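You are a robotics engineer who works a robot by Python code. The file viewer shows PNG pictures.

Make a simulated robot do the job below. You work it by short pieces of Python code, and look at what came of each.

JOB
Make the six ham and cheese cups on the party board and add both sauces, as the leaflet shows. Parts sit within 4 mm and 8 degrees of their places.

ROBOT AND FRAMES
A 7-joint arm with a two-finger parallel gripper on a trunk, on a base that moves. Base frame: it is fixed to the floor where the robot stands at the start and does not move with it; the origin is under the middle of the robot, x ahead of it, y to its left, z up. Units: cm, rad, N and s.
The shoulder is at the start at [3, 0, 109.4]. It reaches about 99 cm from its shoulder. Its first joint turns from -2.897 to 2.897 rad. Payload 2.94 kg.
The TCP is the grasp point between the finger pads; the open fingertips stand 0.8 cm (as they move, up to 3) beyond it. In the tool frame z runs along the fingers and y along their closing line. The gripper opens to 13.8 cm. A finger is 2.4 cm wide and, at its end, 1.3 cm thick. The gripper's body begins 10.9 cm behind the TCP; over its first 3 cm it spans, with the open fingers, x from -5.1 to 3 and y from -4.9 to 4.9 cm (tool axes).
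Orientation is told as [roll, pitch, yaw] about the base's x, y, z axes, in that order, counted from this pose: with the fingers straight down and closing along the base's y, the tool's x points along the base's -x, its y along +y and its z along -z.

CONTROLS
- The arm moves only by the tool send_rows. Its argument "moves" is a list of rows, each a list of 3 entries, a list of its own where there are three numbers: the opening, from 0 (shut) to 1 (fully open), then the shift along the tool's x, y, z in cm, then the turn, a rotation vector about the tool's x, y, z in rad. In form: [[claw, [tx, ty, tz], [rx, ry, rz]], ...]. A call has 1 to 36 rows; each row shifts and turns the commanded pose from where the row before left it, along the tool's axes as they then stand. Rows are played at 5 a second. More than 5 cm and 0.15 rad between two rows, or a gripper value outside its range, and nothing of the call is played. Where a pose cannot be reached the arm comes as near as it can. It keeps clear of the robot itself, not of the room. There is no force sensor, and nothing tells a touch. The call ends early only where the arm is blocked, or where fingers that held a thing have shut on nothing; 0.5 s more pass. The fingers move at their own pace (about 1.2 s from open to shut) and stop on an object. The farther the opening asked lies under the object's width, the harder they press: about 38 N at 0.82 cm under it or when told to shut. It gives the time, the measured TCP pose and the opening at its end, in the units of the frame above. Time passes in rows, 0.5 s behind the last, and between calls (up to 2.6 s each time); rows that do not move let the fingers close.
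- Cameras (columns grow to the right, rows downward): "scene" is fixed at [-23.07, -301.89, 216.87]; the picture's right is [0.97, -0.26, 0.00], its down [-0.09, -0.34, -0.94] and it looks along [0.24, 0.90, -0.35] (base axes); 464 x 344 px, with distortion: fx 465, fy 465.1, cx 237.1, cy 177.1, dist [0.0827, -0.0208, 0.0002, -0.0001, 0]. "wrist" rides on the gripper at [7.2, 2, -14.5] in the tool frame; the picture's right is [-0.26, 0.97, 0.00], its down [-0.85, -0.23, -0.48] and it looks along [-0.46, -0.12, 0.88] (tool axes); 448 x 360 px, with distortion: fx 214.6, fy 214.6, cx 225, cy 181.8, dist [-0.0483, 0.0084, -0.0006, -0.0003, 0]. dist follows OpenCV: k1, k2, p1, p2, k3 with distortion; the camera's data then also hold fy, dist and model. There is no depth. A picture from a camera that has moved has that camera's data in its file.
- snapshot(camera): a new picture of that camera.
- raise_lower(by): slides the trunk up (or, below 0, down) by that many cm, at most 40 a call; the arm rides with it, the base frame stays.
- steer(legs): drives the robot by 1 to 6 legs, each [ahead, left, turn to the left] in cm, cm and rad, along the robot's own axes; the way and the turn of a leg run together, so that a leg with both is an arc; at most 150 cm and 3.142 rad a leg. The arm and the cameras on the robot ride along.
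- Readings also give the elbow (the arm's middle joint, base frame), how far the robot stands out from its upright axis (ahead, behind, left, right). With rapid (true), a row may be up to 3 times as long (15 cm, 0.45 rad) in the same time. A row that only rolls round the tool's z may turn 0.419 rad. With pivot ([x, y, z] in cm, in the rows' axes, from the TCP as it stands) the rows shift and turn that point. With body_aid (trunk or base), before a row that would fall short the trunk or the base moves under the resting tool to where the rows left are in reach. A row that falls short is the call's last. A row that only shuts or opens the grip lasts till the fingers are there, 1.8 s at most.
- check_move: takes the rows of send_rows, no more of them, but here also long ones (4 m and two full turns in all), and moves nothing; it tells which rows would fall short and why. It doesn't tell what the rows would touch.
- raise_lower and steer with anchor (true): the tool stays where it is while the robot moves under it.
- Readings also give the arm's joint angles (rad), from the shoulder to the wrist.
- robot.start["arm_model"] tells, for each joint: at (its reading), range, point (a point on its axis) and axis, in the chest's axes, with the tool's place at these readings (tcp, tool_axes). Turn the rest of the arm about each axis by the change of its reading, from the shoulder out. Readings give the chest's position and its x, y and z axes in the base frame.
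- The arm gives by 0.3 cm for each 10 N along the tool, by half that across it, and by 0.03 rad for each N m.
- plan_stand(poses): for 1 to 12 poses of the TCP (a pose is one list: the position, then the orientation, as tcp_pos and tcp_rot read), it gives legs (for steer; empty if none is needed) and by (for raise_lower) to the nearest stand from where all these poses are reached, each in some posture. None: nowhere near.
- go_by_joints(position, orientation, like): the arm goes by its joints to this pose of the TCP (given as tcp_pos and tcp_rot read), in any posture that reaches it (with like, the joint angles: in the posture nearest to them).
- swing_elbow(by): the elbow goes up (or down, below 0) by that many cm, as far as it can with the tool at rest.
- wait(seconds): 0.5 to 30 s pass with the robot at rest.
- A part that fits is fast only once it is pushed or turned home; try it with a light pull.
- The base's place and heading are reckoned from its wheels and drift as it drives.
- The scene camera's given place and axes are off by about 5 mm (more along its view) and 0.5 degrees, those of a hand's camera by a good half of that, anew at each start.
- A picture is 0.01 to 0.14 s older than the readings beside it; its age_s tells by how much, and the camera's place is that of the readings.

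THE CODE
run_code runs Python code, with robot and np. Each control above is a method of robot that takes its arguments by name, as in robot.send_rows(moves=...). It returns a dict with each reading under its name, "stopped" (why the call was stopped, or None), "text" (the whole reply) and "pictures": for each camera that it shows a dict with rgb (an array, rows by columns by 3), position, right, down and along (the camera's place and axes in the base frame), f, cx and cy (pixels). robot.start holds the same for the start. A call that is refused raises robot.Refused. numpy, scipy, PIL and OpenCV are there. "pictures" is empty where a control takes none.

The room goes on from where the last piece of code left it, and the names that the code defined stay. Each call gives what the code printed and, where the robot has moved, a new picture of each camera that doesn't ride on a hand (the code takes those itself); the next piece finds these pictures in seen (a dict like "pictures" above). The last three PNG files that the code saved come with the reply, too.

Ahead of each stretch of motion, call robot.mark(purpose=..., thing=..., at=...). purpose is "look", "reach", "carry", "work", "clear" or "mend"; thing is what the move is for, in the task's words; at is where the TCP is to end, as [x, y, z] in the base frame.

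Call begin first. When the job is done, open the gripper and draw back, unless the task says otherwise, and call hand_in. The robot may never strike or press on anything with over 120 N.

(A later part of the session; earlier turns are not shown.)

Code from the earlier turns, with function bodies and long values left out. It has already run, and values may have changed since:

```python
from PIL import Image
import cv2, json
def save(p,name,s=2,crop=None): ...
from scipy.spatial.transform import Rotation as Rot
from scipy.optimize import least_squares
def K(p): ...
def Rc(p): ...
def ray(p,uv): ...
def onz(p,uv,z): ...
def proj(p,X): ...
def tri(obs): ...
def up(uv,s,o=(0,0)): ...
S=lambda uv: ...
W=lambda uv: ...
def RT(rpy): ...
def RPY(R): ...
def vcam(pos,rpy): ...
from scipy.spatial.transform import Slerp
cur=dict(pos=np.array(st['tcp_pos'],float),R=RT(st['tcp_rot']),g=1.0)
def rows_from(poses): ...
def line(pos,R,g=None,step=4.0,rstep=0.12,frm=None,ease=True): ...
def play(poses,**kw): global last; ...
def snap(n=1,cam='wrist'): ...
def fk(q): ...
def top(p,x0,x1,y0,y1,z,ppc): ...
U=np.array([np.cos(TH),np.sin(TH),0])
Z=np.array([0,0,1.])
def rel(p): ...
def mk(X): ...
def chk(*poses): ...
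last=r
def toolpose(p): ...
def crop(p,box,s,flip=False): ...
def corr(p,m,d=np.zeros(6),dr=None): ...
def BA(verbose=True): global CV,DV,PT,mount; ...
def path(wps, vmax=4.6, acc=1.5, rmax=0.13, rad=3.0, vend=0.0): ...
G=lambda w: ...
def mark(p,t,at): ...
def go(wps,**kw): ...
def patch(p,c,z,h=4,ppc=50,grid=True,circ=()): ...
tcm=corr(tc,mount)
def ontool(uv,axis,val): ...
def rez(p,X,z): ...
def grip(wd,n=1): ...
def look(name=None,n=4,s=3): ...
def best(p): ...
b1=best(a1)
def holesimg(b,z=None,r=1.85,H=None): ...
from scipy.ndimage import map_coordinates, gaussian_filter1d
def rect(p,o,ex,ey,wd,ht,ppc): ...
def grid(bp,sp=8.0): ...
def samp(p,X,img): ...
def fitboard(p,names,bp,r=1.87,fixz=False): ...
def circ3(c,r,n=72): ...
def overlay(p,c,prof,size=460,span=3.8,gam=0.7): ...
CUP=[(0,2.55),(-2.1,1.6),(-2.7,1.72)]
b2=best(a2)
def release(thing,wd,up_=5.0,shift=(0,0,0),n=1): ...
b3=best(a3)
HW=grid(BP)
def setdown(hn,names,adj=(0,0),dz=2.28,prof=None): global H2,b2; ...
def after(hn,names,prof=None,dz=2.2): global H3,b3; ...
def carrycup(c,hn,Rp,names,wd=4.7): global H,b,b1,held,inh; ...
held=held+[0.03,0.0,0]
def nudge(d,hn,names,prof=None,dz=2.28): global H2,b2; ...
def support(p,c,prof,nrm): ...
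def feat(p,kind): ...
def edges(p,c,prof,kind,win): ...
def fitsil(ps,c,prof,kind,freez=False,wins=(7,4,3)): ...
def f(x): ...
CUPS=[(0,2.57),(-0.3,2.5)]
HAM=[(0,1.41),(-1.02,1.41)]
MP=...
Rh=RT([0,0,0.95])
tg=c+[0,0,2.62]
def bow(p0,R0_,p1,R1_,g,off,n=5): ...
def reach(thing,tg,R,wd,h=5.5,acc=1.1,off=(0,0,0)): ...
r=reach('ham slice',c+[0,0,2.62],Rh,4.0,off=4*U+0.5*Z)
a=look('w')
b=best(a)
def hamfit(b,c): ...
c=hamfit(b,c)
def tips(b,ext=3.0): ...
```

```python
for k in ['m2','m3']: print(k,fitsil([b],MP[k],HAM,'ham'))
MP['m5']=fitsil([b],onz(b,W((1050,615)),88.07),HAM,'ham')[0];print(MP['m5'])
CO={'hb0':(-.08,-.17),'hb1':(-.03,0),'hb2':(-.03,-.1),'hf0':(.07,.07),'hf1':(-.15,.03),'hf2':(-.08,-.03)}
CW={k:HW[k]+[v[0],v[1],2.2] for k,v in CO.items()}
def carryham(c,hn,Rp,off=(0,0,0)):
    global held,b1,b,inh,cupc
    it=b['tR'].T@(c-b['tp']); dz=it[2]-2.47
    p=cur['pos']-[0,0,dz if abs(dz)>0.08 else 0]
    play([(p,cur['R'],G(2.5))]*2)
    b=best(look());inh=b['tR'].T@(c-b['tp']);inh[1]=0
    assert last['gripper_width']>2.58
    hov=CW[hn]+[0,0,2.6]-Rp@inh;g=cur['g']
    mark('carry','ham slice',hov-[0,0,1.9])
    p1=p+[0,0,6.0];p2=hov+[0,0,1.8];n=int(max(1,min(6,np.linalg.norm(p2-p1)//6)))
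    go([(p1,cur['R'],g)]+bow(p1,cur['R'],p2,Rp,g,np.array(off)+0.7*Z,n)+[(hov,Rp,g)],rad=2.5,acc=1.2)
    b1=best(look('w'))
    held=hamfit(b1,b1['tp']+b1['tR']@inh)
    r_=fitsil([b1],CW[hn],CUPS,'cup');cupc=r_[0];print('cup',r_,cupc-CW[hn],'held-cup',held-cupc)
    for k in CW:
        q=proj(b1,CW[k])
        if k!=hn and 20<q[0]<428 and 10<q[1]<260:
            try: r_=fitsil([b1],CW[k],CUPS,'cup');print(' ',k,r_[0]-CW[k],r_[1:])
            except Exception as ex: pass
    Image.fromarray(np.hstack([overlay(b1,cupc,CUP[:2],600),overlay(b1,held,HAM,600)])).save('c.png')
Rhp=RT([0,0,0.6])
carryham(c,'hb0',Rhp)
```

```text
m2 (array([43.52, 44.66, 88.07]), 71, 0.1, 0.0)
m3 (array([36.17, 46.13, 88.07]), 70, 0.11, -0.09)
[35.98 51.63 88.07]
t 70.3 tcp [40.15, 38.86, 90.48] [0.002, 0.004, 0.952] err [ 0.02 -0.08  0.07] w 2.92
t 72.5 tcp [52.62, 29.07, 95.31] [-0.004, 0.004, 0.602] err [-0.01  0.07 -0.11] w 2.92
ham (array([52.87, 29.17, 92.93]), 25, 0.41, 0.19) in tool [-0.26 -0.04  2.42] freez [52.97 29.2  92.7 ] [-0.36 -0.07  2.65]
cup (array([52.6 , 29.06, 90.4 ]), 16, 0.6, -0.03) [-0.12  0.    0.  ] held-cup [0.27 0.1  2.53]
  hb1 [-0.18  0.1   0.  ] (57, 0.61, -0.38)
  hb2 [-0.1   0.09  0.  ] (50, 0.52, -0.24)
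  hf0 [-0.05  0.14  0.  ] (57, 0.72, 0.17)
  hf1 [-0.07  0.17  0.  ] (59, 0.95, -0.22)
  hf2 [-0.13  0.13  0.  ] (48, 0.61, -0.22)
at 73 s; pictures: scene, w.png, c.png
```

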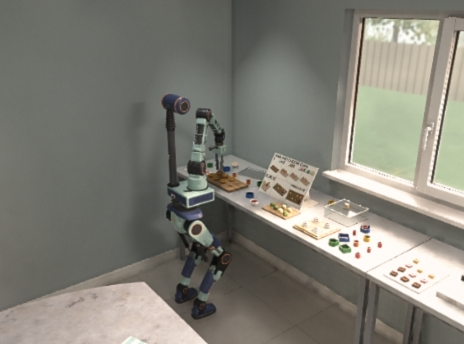

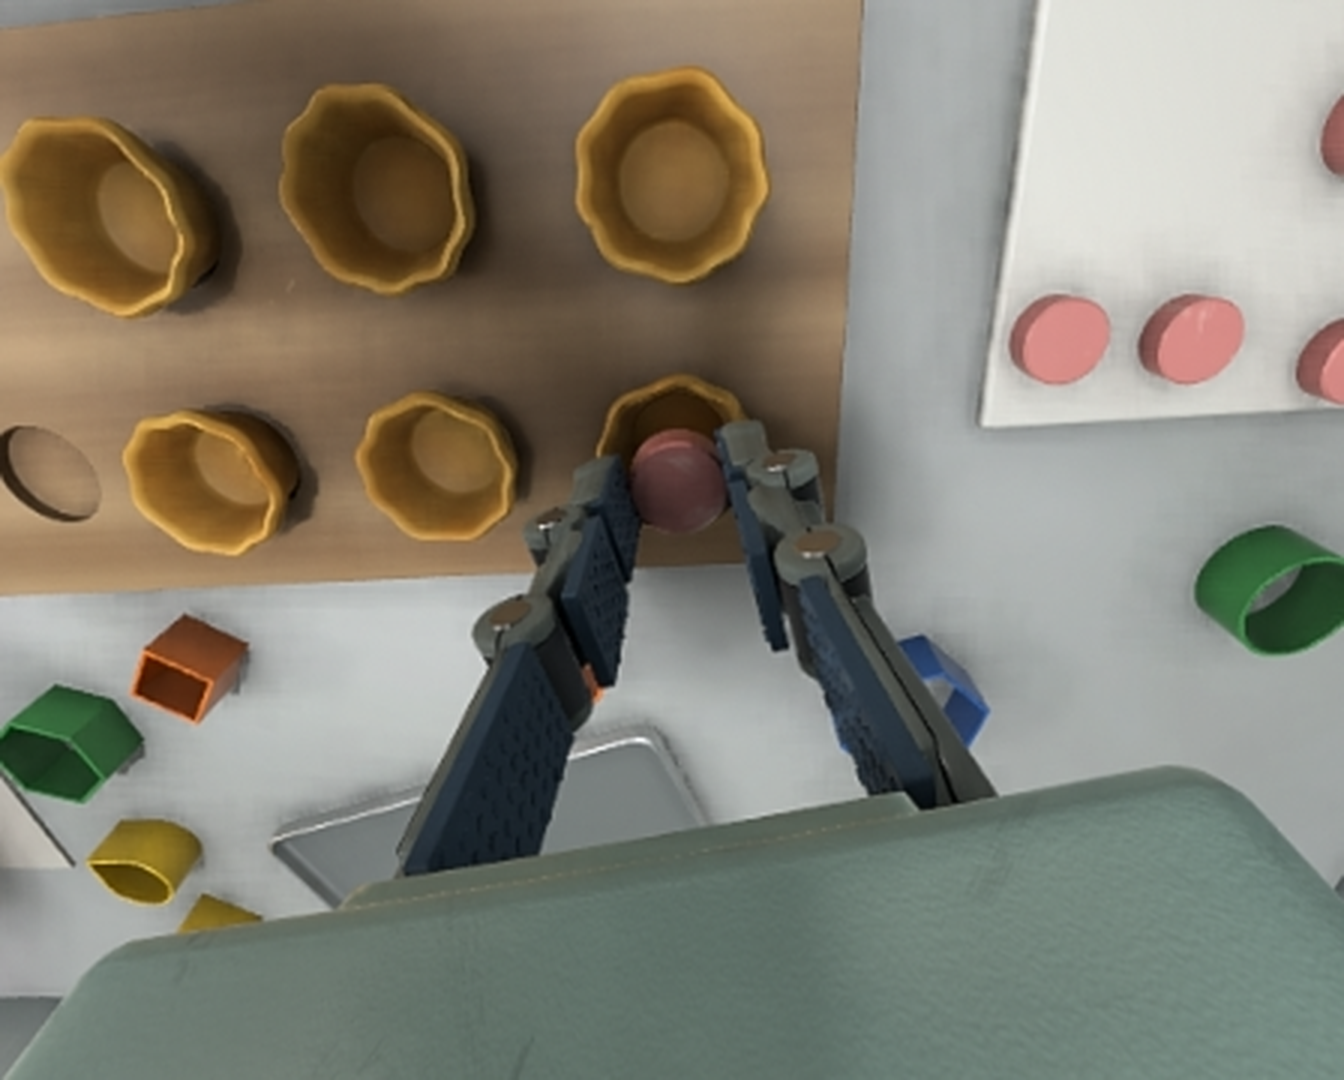

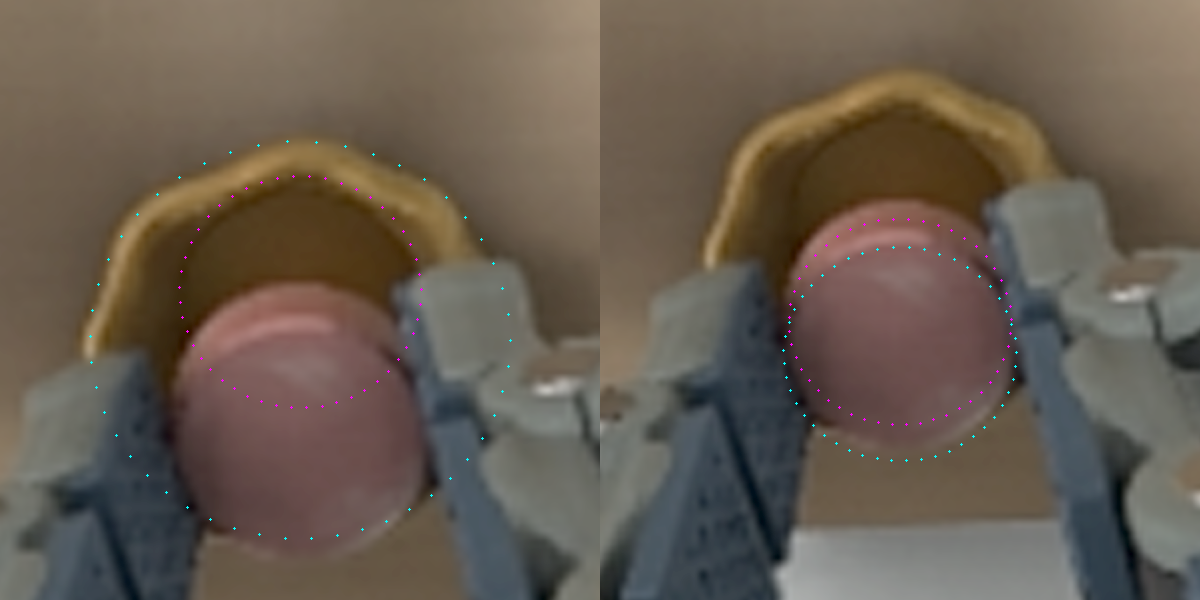

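```python
def cupoffset(b1,hn):
    ds=[];ws=[]
    for k in CW:
        q=proj(b1,CW[k])
        if k!=hn and 10<q[0]<438 and 5<q[1]<260:
            try:
                r_=fitsil([b1],CW[k],CUPS,'cup')
                if r_[1]>=30: ds.append(r_[0]-CW[k]);ws.append(r_[1]**2/np.linalg.norm(CW[k]-CW[hn])**2);print(' ',k,ds[-1][:2],r_[1:],end=';')
            except Exception as ex: pass
    d=np.average(ds,0,ws);print('\nmean',d);return d
held=b1['tp']+b1['tR']@inh;cupc=CW['hb0']+cupoffset(b1,'hb0');print(inh,held,cupc)
def lowerham(hn):
    global b2
    d=cupc-held;d[2]=(90.62+2.95)-b1['tp'][2];print('d',d)
    p0=cur['pos'].copy();go([(p0+d*[1,1,0.55],cur['R'],cur['g']),(p0+d,cur['R'],cur['g'])],acc=0.5)
    b2=best(look('w'));hd=b2['tp']+b2['tR']@inh;cc=CW[hn]+cupoffset(b2,hn);print('held-cup',hd-cc)
    Image.fromarray(np.hstack([overlay(b2,cc,CUP[:2],600),overlay(b2,hd,HAM,600)])).save('c.png')
    return hd-cc
lowerham('hb0')
```

```text
hb1 [-0.18  0.1 ] (57, 0.61, -0.38);  hb2 [-0.1   0.09] (50, 0.52, -0.24);  hf0 [-0.05  0.14] (57, 0.72, 0.17);  hf1 [-0.07  0.17] (59, 0.95, -0.22);  hf2 [-0.13  0.13] (48, 0.61, -0.22);
mean [-0.11  0.13  0.  ]
[-0.1   0.    2.42] [52.71 29.11 92.93] [52.61 29.18 90.4 ]
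d [-0.1   0.08 -1.78]
t 73.6 tcp [52.61, 29.02, 93.9] [-0.004, 0.003, 0.602] err [ 0.08 -0.06  0.26] w 2.92
  hb1 [-0.17 -0.03] (54, 0.67, -0.49);  hb2 [-0.03 -0.04] (50, 0.39, -0.22);  hf0 [-0.02  0.01] (64, 0.76, -0.2);  hf1 [-0.06  0.08] (57, 0.81, -0.29);  hf2 [-0.12  0.12] (32, 0.7, 0.11);
mean [-0.07  0.01  0.  ]
held-cup [-0.    0.05  0.98]
at 74 s; pictures: scene, w.png, c.png
```

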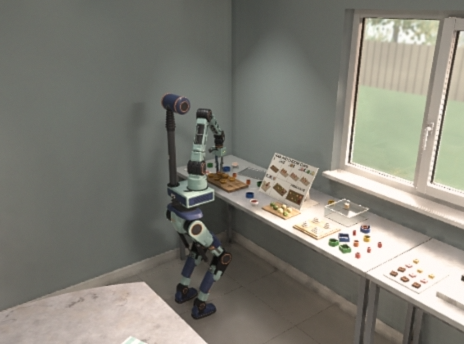

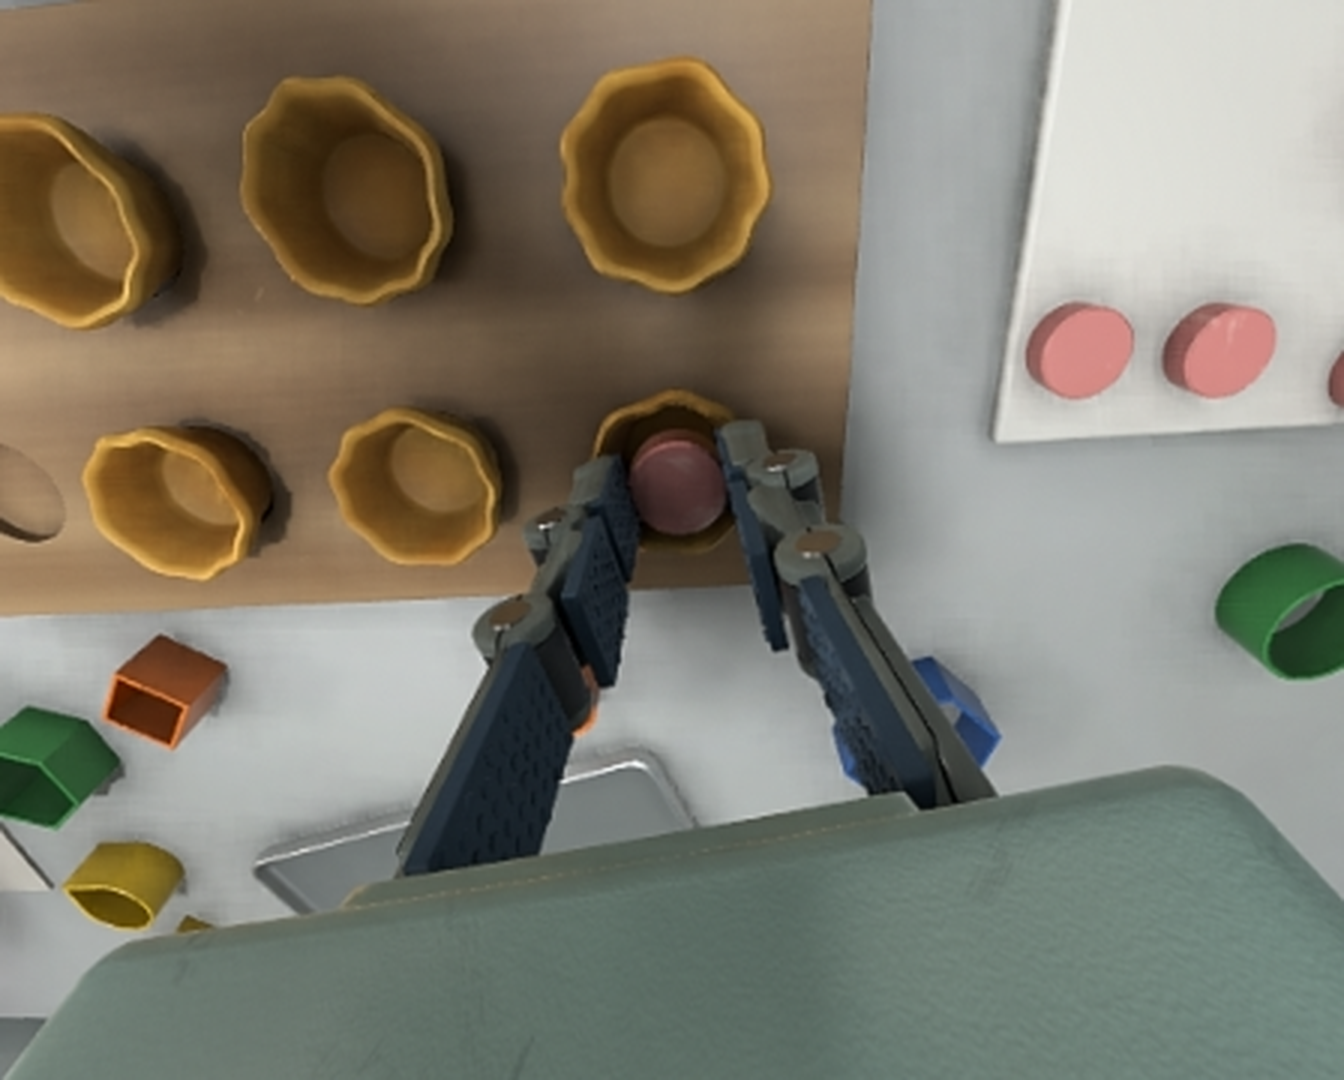

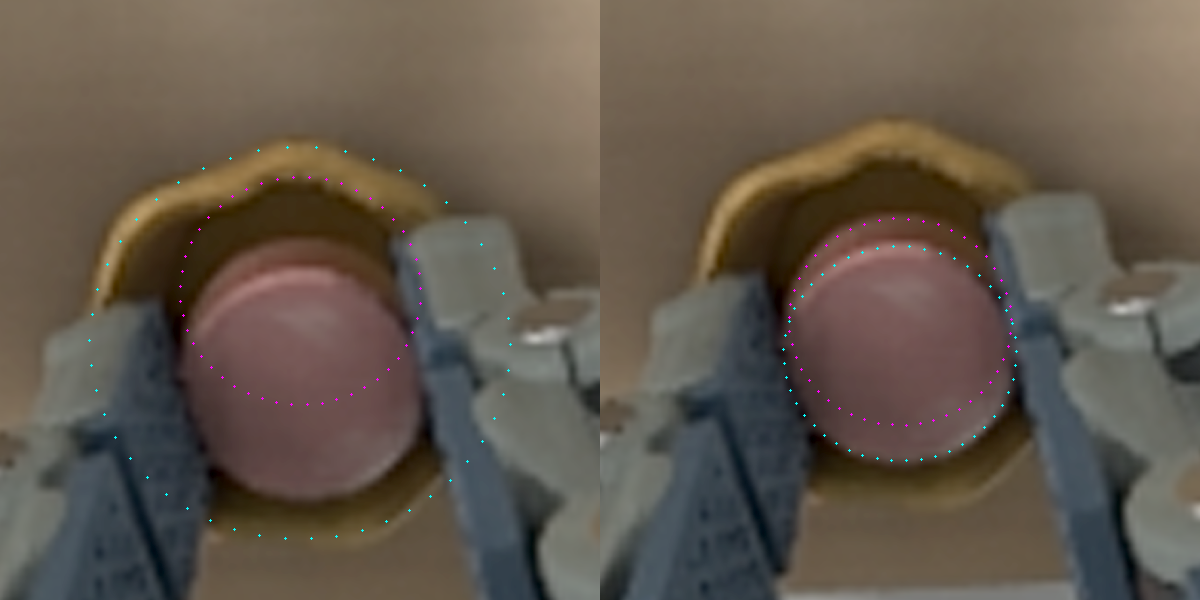

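```python
def release(thing,wd,up_=5.0,pre=None,n=1,after_wd=None):
    p=cur['pos'].copy();R=cur['R'].copy();rows=[]
    if pre is not None: p=p+np.array(pre);rows=[(p,R,cur['g'])]*2
    t=p+[0,0,up_];mark('clear',thing,t)
    keep=cur['pos'];cur['pos']=p
    rest=path([(t,R,G(after_wd or wd))]);cur['pos']=keep
    return play(rows+[(p,R,G(wd))]*n+rest)
def afterham(hn):
    global b3
    b3=best(look('w'));cc=CW[hn]+cupoffset(b3,hn)
    Image.fromarray(overlay(b3,cc,[(0,2.55),(-1.08,1.41)],700)).save('d.png')
release('ham slice',3.9,3.5,pre=[0,-0.03,-0.2],n=2)
afterham('hb0')
```

```text
t 75.7 tcp [52.5, 28.89, 97.0] [0.001, 0.006, 0.6] err [-0.03 -0.16  0.06] w 3.88
  hb1 [-0.23  0.07] (56, 0.58, -0.42);  hb2 [-0.08  0.02] (46, 0.32, -0.1);  hf0 [-0.11  0.07] (56, 0.6, -0.4);  hf1 [-0.12  0.1 ] (62, 0.82, -0.28);  hf2 [-0.13  0.01] (56, 0.56, -0.16);
mean [-0.15  0.07  0.  ]
at 76 s; pictures: scene, w.png, d.png
```

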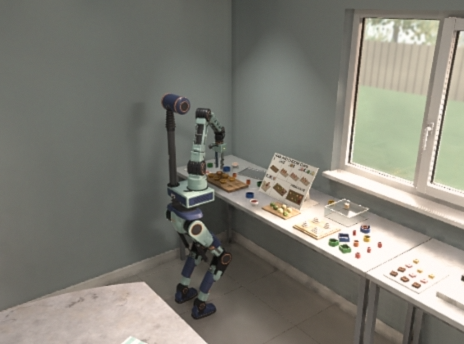

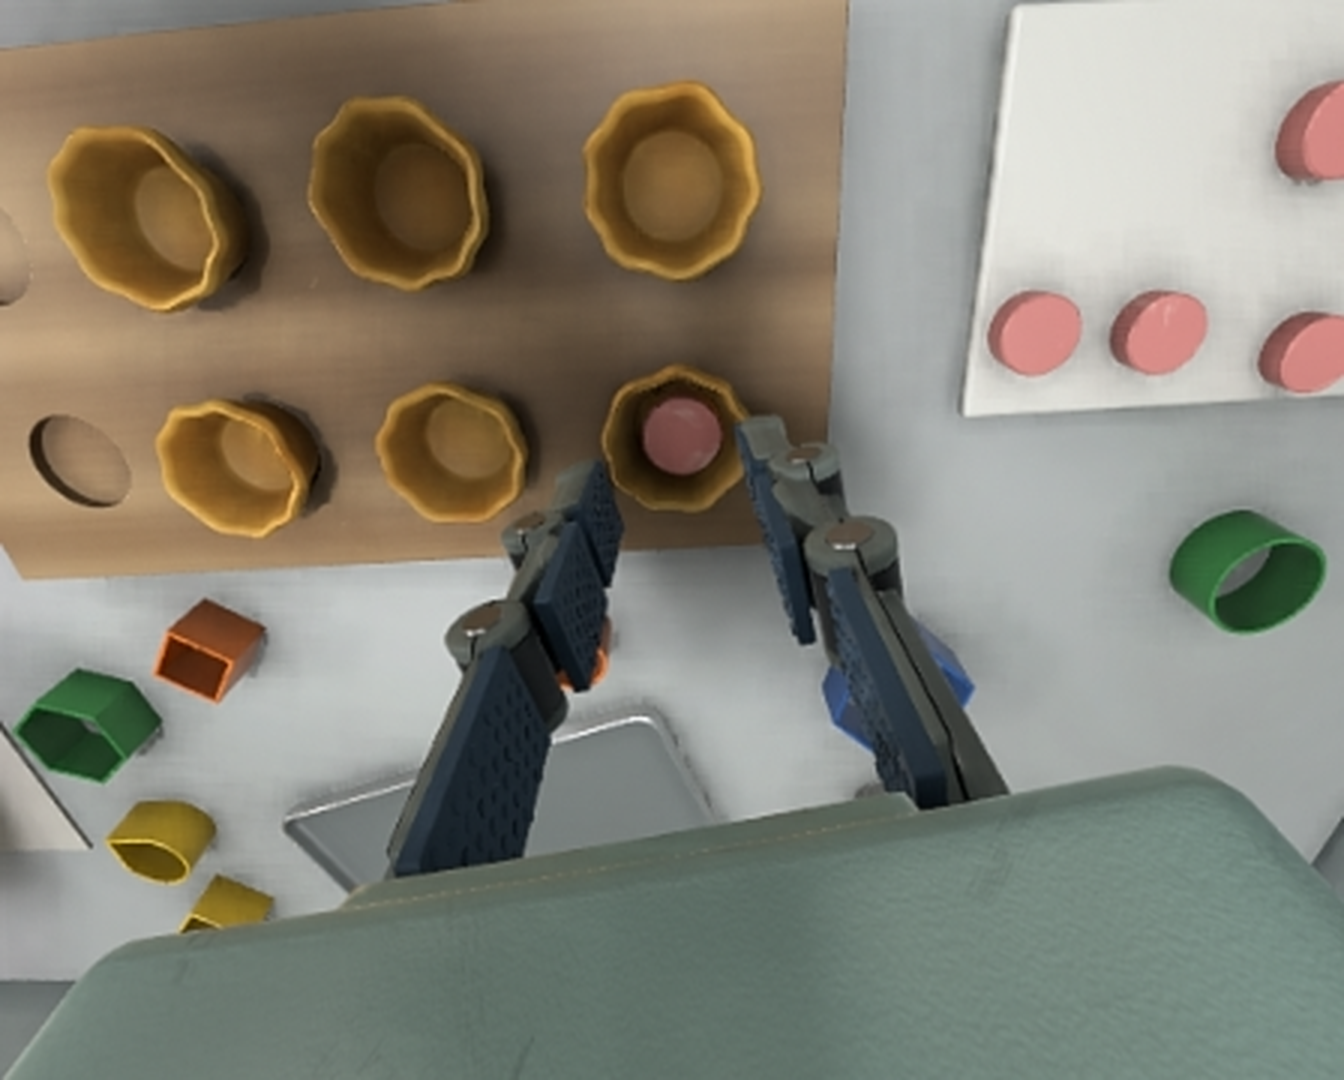

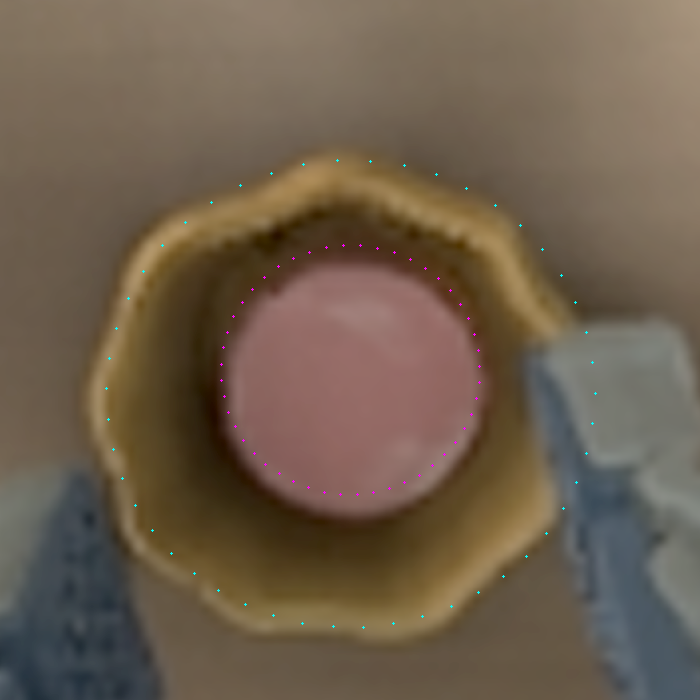

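```python
hv0=[b3]
MP.update(m1=[45.17,40.27,88.07],m2=[43.52,44.66,88.07],m3=[36.17,46.13,88.07],m4=[42.12,50.75,88.07])
def carryham(c,hn,Rp,off=(0,0,0)):
    global held,b1,b,inh,cupc
    b=best(look());c=hamfit(b,c)
    it=b['tR'].T@(c-b['tp']); dz=it[2]-2.5
    assert abs(it[0])<0.5 and abs(it[1])<0.5 and abs(dz)<0.5
    p=cur['pos']-[0,0,dz*0.8 if abs(dz)>0.1 else 0]
    play([(p,cur['R'],G(2.55))]*2)
    b=best(look());inh=b['tR'].T@(c-b['tp'])
    r_=fitsil([b],c,HAM,'ham');i2=b['tR'].T@(r_[0]-b['tp']);print('inh',inh,i2,r_[1:])
    inh[0]=i2[0] if abs(i2[0]-inh[0])<0.2 else inh[0];inh[1]=0
    assert last['gripper_width']>2.65
    hov=CW[hn]+[-0.08,0.05,2.6]-Rp@inh;g=cur['g']
    mark('carry','ham slice',hov-[0,0,1.9])
    p1=p+[0,0,6.0];p2=hov+[0,0,1.8];n=int(max(1,min(6,np.linalg.norm(p2-p1)//6)))
    go([(p1,cur['R'],g)]+bow(p1,cur['R'],p2,Rp,g,np.array(off)+0.7*Z,n)+[(hov,Rp,g)],rad=2.5,acc=1.2)
    b1=best(look('w'))
    held=b1['tp']+b1['tR']@inh;cupc=CW[hn]+cupoffset(b1,hn);print('held-cup',held-cupc)
    Image.fromarray(np.hstack([overlay(b1,cupc,CUP[:2],600),overlay(b1,held,HAM,600)])).save('c.png')
c=np.array(MP['m1'])
reach('ham slice',c+[0,0,2.42],RT([0,0,1.15]),3.9,h=6)
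carryham(c,'hb1',Rhp)
hv0+=[b,b1]
IN=[(0,2.55),(-1.08,1.41)]
Image.fromarray(np.hstack([overlay(v,fitsil([v],CW['hb0'],CUPS,'cup')[0],IN,500,3.2) for v in hv0])).save('d.png')
```

```text
t 78.2 tcp [45.24, 40.18, 90.4] [0.006, 0.006, 1.147] err [ 0.07 -0.09 -0.09] w 3.88
ham (array([45.43, 40.35, 88.07]), 69, 0.62, -0.41) in tool [-0.23 -0.19  2.4 ] freez [45.19 40.14 88.76] [ 0.06 -0.05  1.71]
t 79.2 tcp [45.24, 40.17, 90.41] [0.006, 0.006, 1.147] err [ 0.07 -0.1  -0.08] w 2.88
inh [-0.23 -0.19  2.41] [-0.22 -0.01  2.41] (72, 0.56, -0.3)
t 81.7 tcp [55.75, 21.68, 95.51] [-0.002, 0.0, 0.605] err [ 0.19 -0.08  0.1 ] w 2.88
  hb0 [-0.04 -0.12] (63, 0.58, -0.41);  hb2 [-0.06  0.05] (59, 0.51, -0.3);  hf0 [-0.01 -0.02] (38, 0.67, -0.41);  hf1 [-0.01  0.05] (54, 0.71, -0.3);  hf2 [-0.09  0.07] (62, 0.73, -0.3);
mean [-0.04 -0.01  0.  ]
held-cup [0.04 0.02 2.62]
at 82 s; pictures: scene, w.png, c.png, d.png
```

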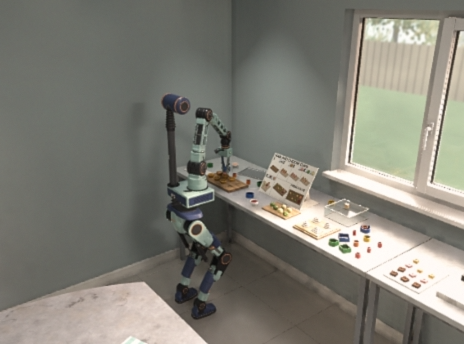

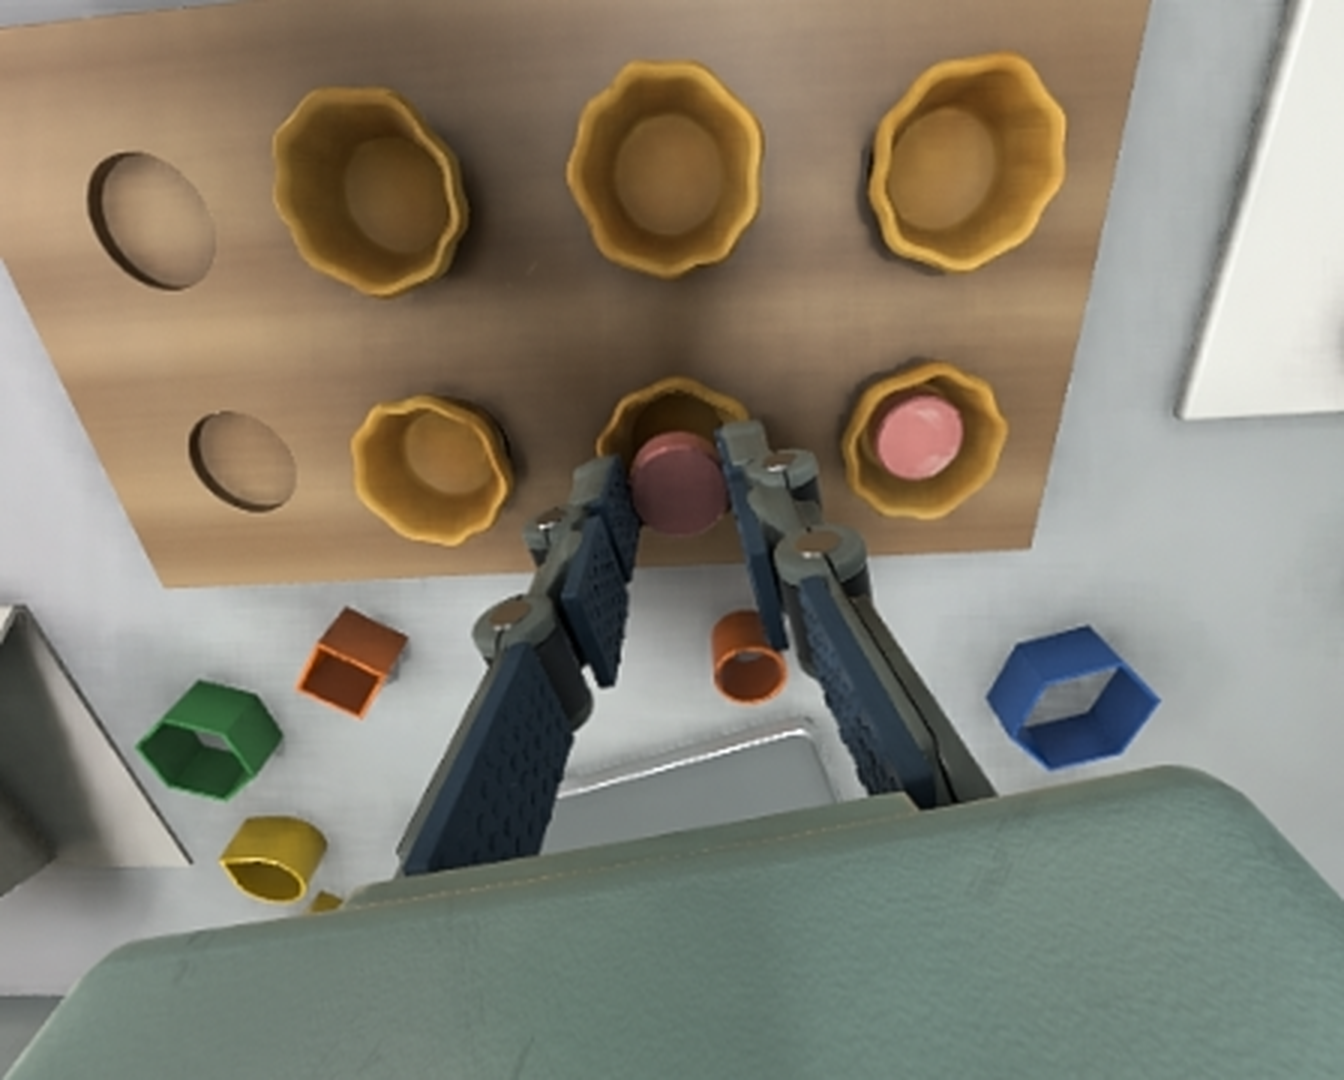

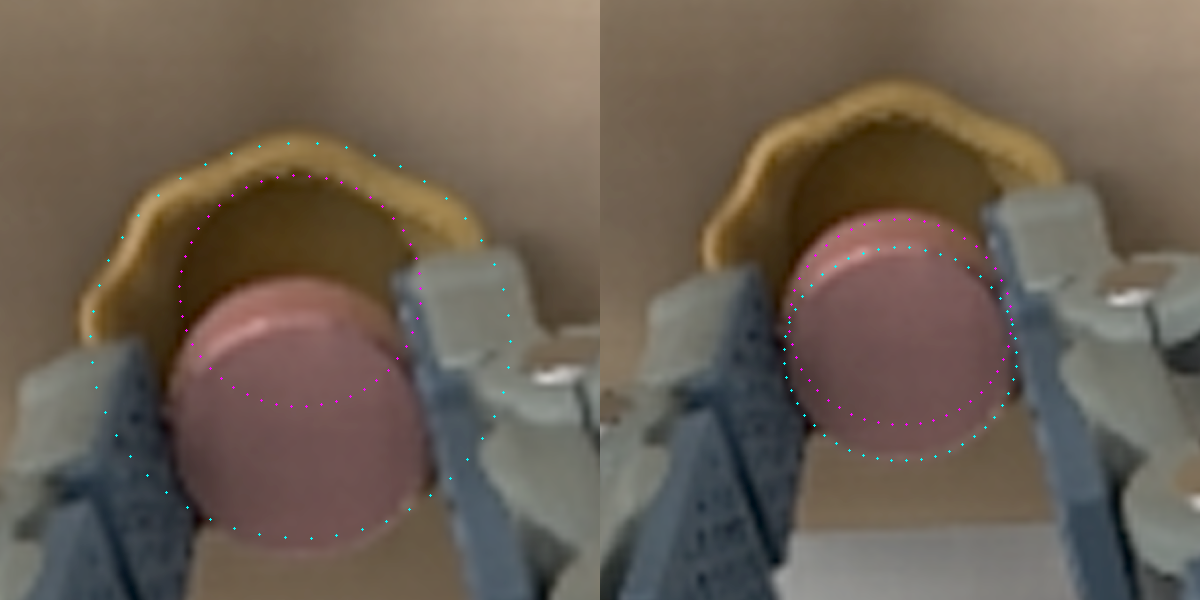

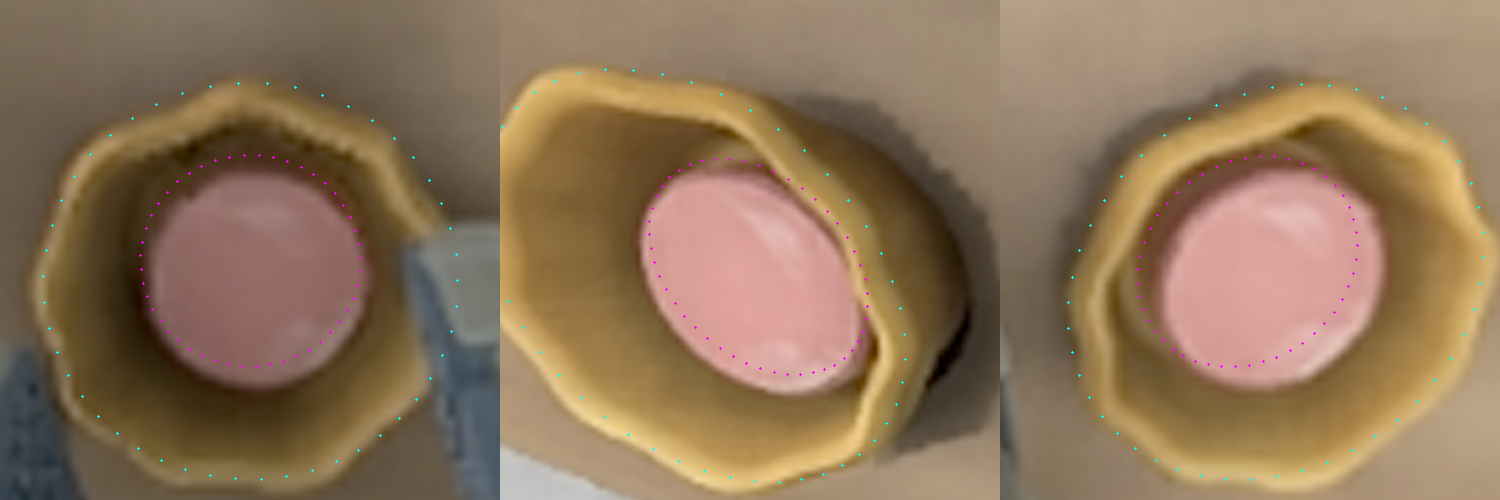

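```python
def circT(c,r,t,n=60):
    return np.array(c)+circ3([0,0,0],r,n)@Rot.from_rotvec([t[0],t[1],0]).as_matrix().T
def fitdisc(vs,offs,c,r,ff,tilt=True,wins=(0.5,0.3,0.2),thr=0.003):
    x=np.r_[c,r,0,0]
    for win in wins:
        E=[]
        for v,o in zip(vs,offs):
            rs=np.arange(x[3]-win,x[3]+win,0.01);X=np.stack([circT(x[:3]+o,q,x[4:6]) for q in rs],1)
            val,m=samp(v,X,ff(v));d=gaussian_filter1d(val,2,axis=1,order=1,mode='nearest');j=d.argmin(1)
            E.append(ray(v,np.array([m[i,j[i]] for i in range(60) if 3<j[i]<len(rs)-4 and d[i,j[i]]<-thr and 1<m[i,j[i],0]<446])))
        def f(x):
            n=Rot.from_rotvec([x[4],x[5],0]).apply([0,0,1]);out=[] if tilt else [x[4:6]*1000]
            for v,o,dd in zip(vs,offs,E):
                t=((x[:3]+o-v['position'])@n)/(dd@n);out.append(np.linalg.norm(v['position']+dd*t[:,None]-x[:3]-o,axis=1)-x[3])
            return np.concatenate(out)
        s_=least_squares(f,x,loss='cauchy',f_scale=0.03);x=s_.x
    return x,len(s_.fun),np.median(abs(s_.fun))
blue=lambda v: v['rgb'][...,2]/100.
gry=lambda v: np.log(v['rgb'].astype(float).mean(2)+5)
def hampose(vs,k,c0=None):
    offs=[fitsil([v],CW[k],CUPS,'cup')[0]-CW[k] for v in vs]
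    x,n,m=fitdisc(vs,offs,CW[k]+(c0 if c0 is not None else [0,0,-0.85]),1.38,blue,thr=0.008)
    print(k,'ham rel cup rim',x[:3]-CW[k],'r %.2f'%x[3],'tilt deg',np.degrees(x[4:]),n,round(m,3));return x
hampose(hv0,'hb0',[0.1,0.1,-0.8])
for k in ['hf0','hf1','hf2','hb2']:
    vs=[hv0[0],b1,b2]+([b] if k in('hf0',) else [])
    offs=[fitsil([v],CW[k],CUPS,'cup')[0]-CW[k] for v in vs]
    x,n,m=fitdisc(vs,offs,CW[k]-[0,0,2.0],1.6,gry,False,(0.25,0.2),0.002);print(k,x[:3]-CW[k],x[3],n,m)
```

```text
hb0 ham rel cup rim [ 0.01  0.19 -0.69] r 1.40 tilt deg [1.27 0.5 ] 177 0.032
hf0 [-0.01  0.   -1.67] 1.5447500446873264 219 0.018082434709404627
hf1 [ 0.01 -0.01 -1.68] 1.5182932172292356 177 0.021490910490409076
hf2 [ 0.01 -0.02 -1.85] 1.563284813595551 162 0.039578409656050195
hb2 [ 0.19 -0.14 -2.13] 1.6027221723853768 167 0.032019036478052154
at 82 s; pictures: none, as the robot has not moved
```

```python
CUP=[(0,2.55),(-1.68,1.55),(-2.7,1.72)];IN=[(0,2.55),(-0.69,1.4)]
def lowerham(hn):
    global b2
    d=cupc-held;d[2]=(90.55+2.95)-b1['tp'][2];print('d',d)
    p0=cur['pos'].copy();go([(p0+d*[1,1,0.55],cur['R'],cur['g']),(p0+d,cur['R'],cur['g'])],acc=0.5)
    b2=best(look());hd=b2['tp']+b2['tR']@inh;cc=CW[hn]+cupoffset(b2,hn);print('held-cup',hd-cc,'tip z',b2['tp'][2]-2.95)
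    Image.fromarray(np.hstack([overlay(b2,cc,CUP[:2],600),overlay(b2,hd,HAM,600)])).save('c.png')
    return hd-cc
HV={'hb0':hv0}
def dropham(hn):
    global b3
    e_=lowerham(hn);assert np.linalg.norm(e_[:2])<0.4
    pre=None
    if np.linalg.norm(e_[:2])>0.17 or b2['tp'][2]-2.95>90.85: pre=np.r_[-0.7*e_[:2],min(0,(90.62-(b2['tp'][2]-2.95))*0.7)]
    release('ham slice',3.9,3.5,pre=pre,n=2)
    b3=best(look('w'));HV[hn]=[b3]
    Image.fromarray(overlay(b3,fitsil([b3],CW[hn],CUPS,'cup')[0],IN,600,3.2)).save('d.png')
inh[0]+=0.05;held=b1['tp']+b1['tR']@inh;CW['hb1']+=[-0.07,0,0];cupc+=[-0.07,0,0]
dropham('hb1')
```

```text
d [-0.07  0.01 -1.93]
t 82.7 tcp [55.49, 21.76, 93.84] [0.001, -0.003, 0.604] err [ 0.   -0.01  0.36] w 2.88
  hb0 [-0.05 -0.16] (61, 0.57, -0.35);  hb2 [-0.15  0.07] (59, 0.74, -0.15);  hf0 [ 0.03 -0.05] (44, 0.71, -0.39);  hf1 [0.02 0.03] (52, 0.72, 0.01);  hf2 [-0.07  0.14] (65, 0.6, -0.29);
mean [-0.06 -0.01  0.  ]
held-cup [-0.06  0.03  0.9 ] tip z 90.76371903192431
t 84.3 tcp [55.53, 21.7, 97.05] [-0.002, -0.003, 0.606] err [ 0.04 -0.07  0.07] w 3.86
at 84 s; pictures: scene, c.png, w.png, d.png
```

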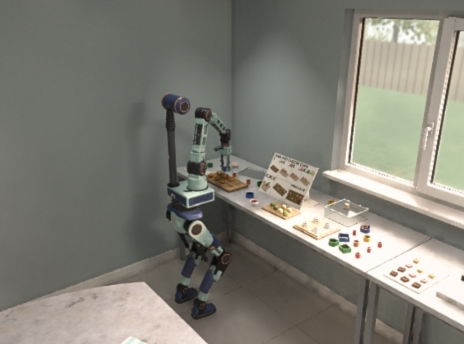

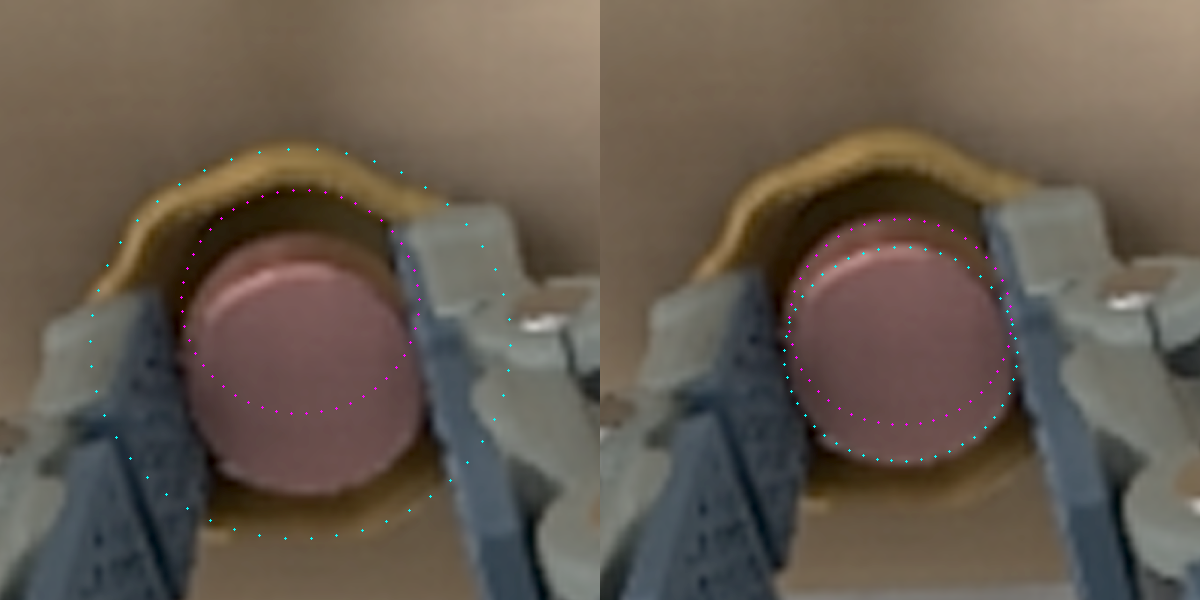

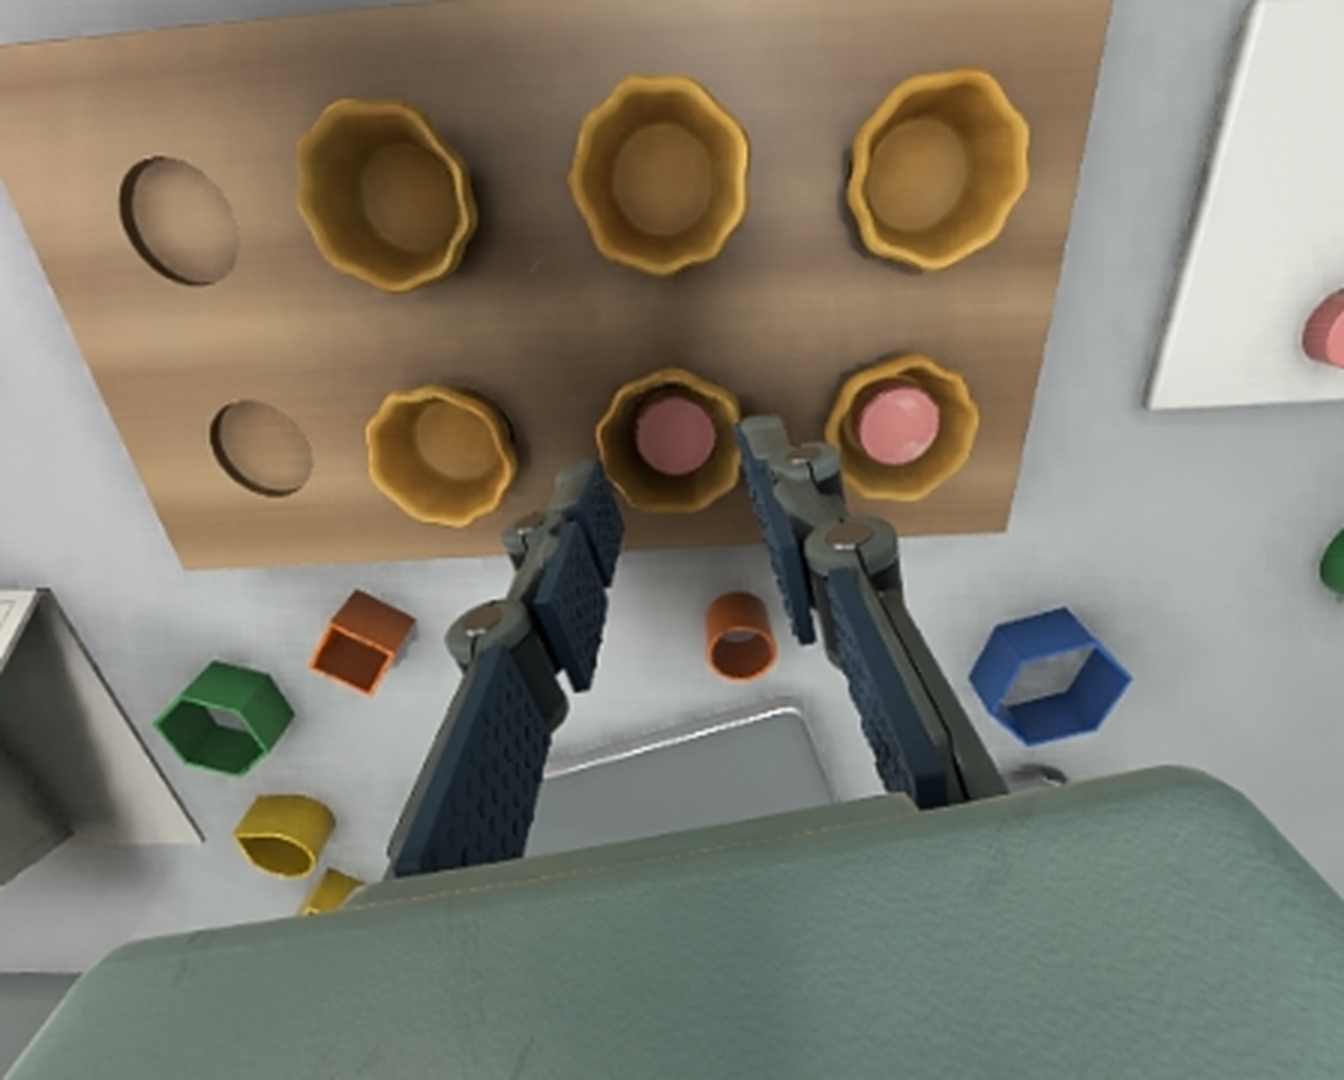

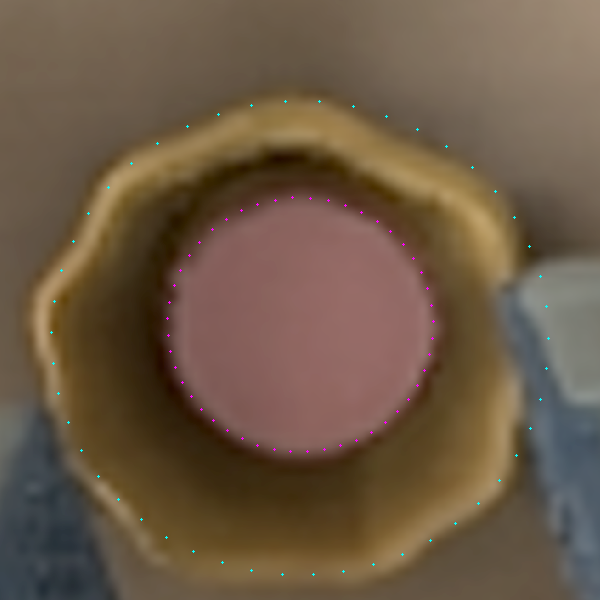

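```python
for k in ['hb0','hf0']: print(k,fitsil([b,b1,b3,hv0[0]],CW[k],[(0,2.5),(-0.3,2.55)],'cup',True))
c=np.array(MP['m2'])
reach('ham slice',c+[0.05,0.05,2.47],RT([0,0,1.05]),3.9,h=6)
carryham(c,'hb2',RT([0,0,0.55]),off=1.5*U)
HV['hb1']+=[b1];hampose(HV['hb1'],'hb1')
```

```text
hb0 (array([52.67, 29.09, 90.2 ]), 171, 0.84, -0.36)
hf0 (array([45.41, 26.24, 90.67]), 151, 1.14, -1.13)
t 87.0 tcp [43.39, 44.84, 90.32] [-0.001, 0.001, 1.049] err [-0.18  0.13 -0.22] w 3.86
ham (array([43.74, 44.72, 88.07]), 70, 0.45, -0.34) in tool [-0.13 -0.27  2.34] freez [43.6  44.62 88.5 ] [ 0.03 -0.2   1.92]
t 87.4 tcp [43.51, 44.75, 90.58] [-0.001, 0.001, 1.049] err [-0.06  0.04 -0.08] w 2.93
inh [-0.17 -0.22  2.54] [-0.15 -0.02  2.54] (69, 0.38, -0.18)
t 90.4 tcp [58.71, 14.26, 95.42] [-0.001, 0.0, 0.553] err [ 0.04 -0.06 -0.12] w 2.93
  hb0 [-0.04 -0.03] (42, 0.41, -0.3);  hb1 [-0.04 -0.09] (60, 0.64, -0.42);  hf0 [ 0.02 -0.54] (30, 0.75, -0.06);  hf1 [-0.02  0.  ] (55, 0.61, -0.58);  hf2 [-0.07  0.09] (61, 0.69, 0.08);
mean [-0.05 -0.01  0.  ]
held-cup [-0.05  0.03  2.53]
hb1 ham rel cup rim [-0.13 -0.03 -0.21] r 1.35 tilt deg [-0.08 -1.04] 120 0.01
at 90 s; pictures: scene, w.png, c.png
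```

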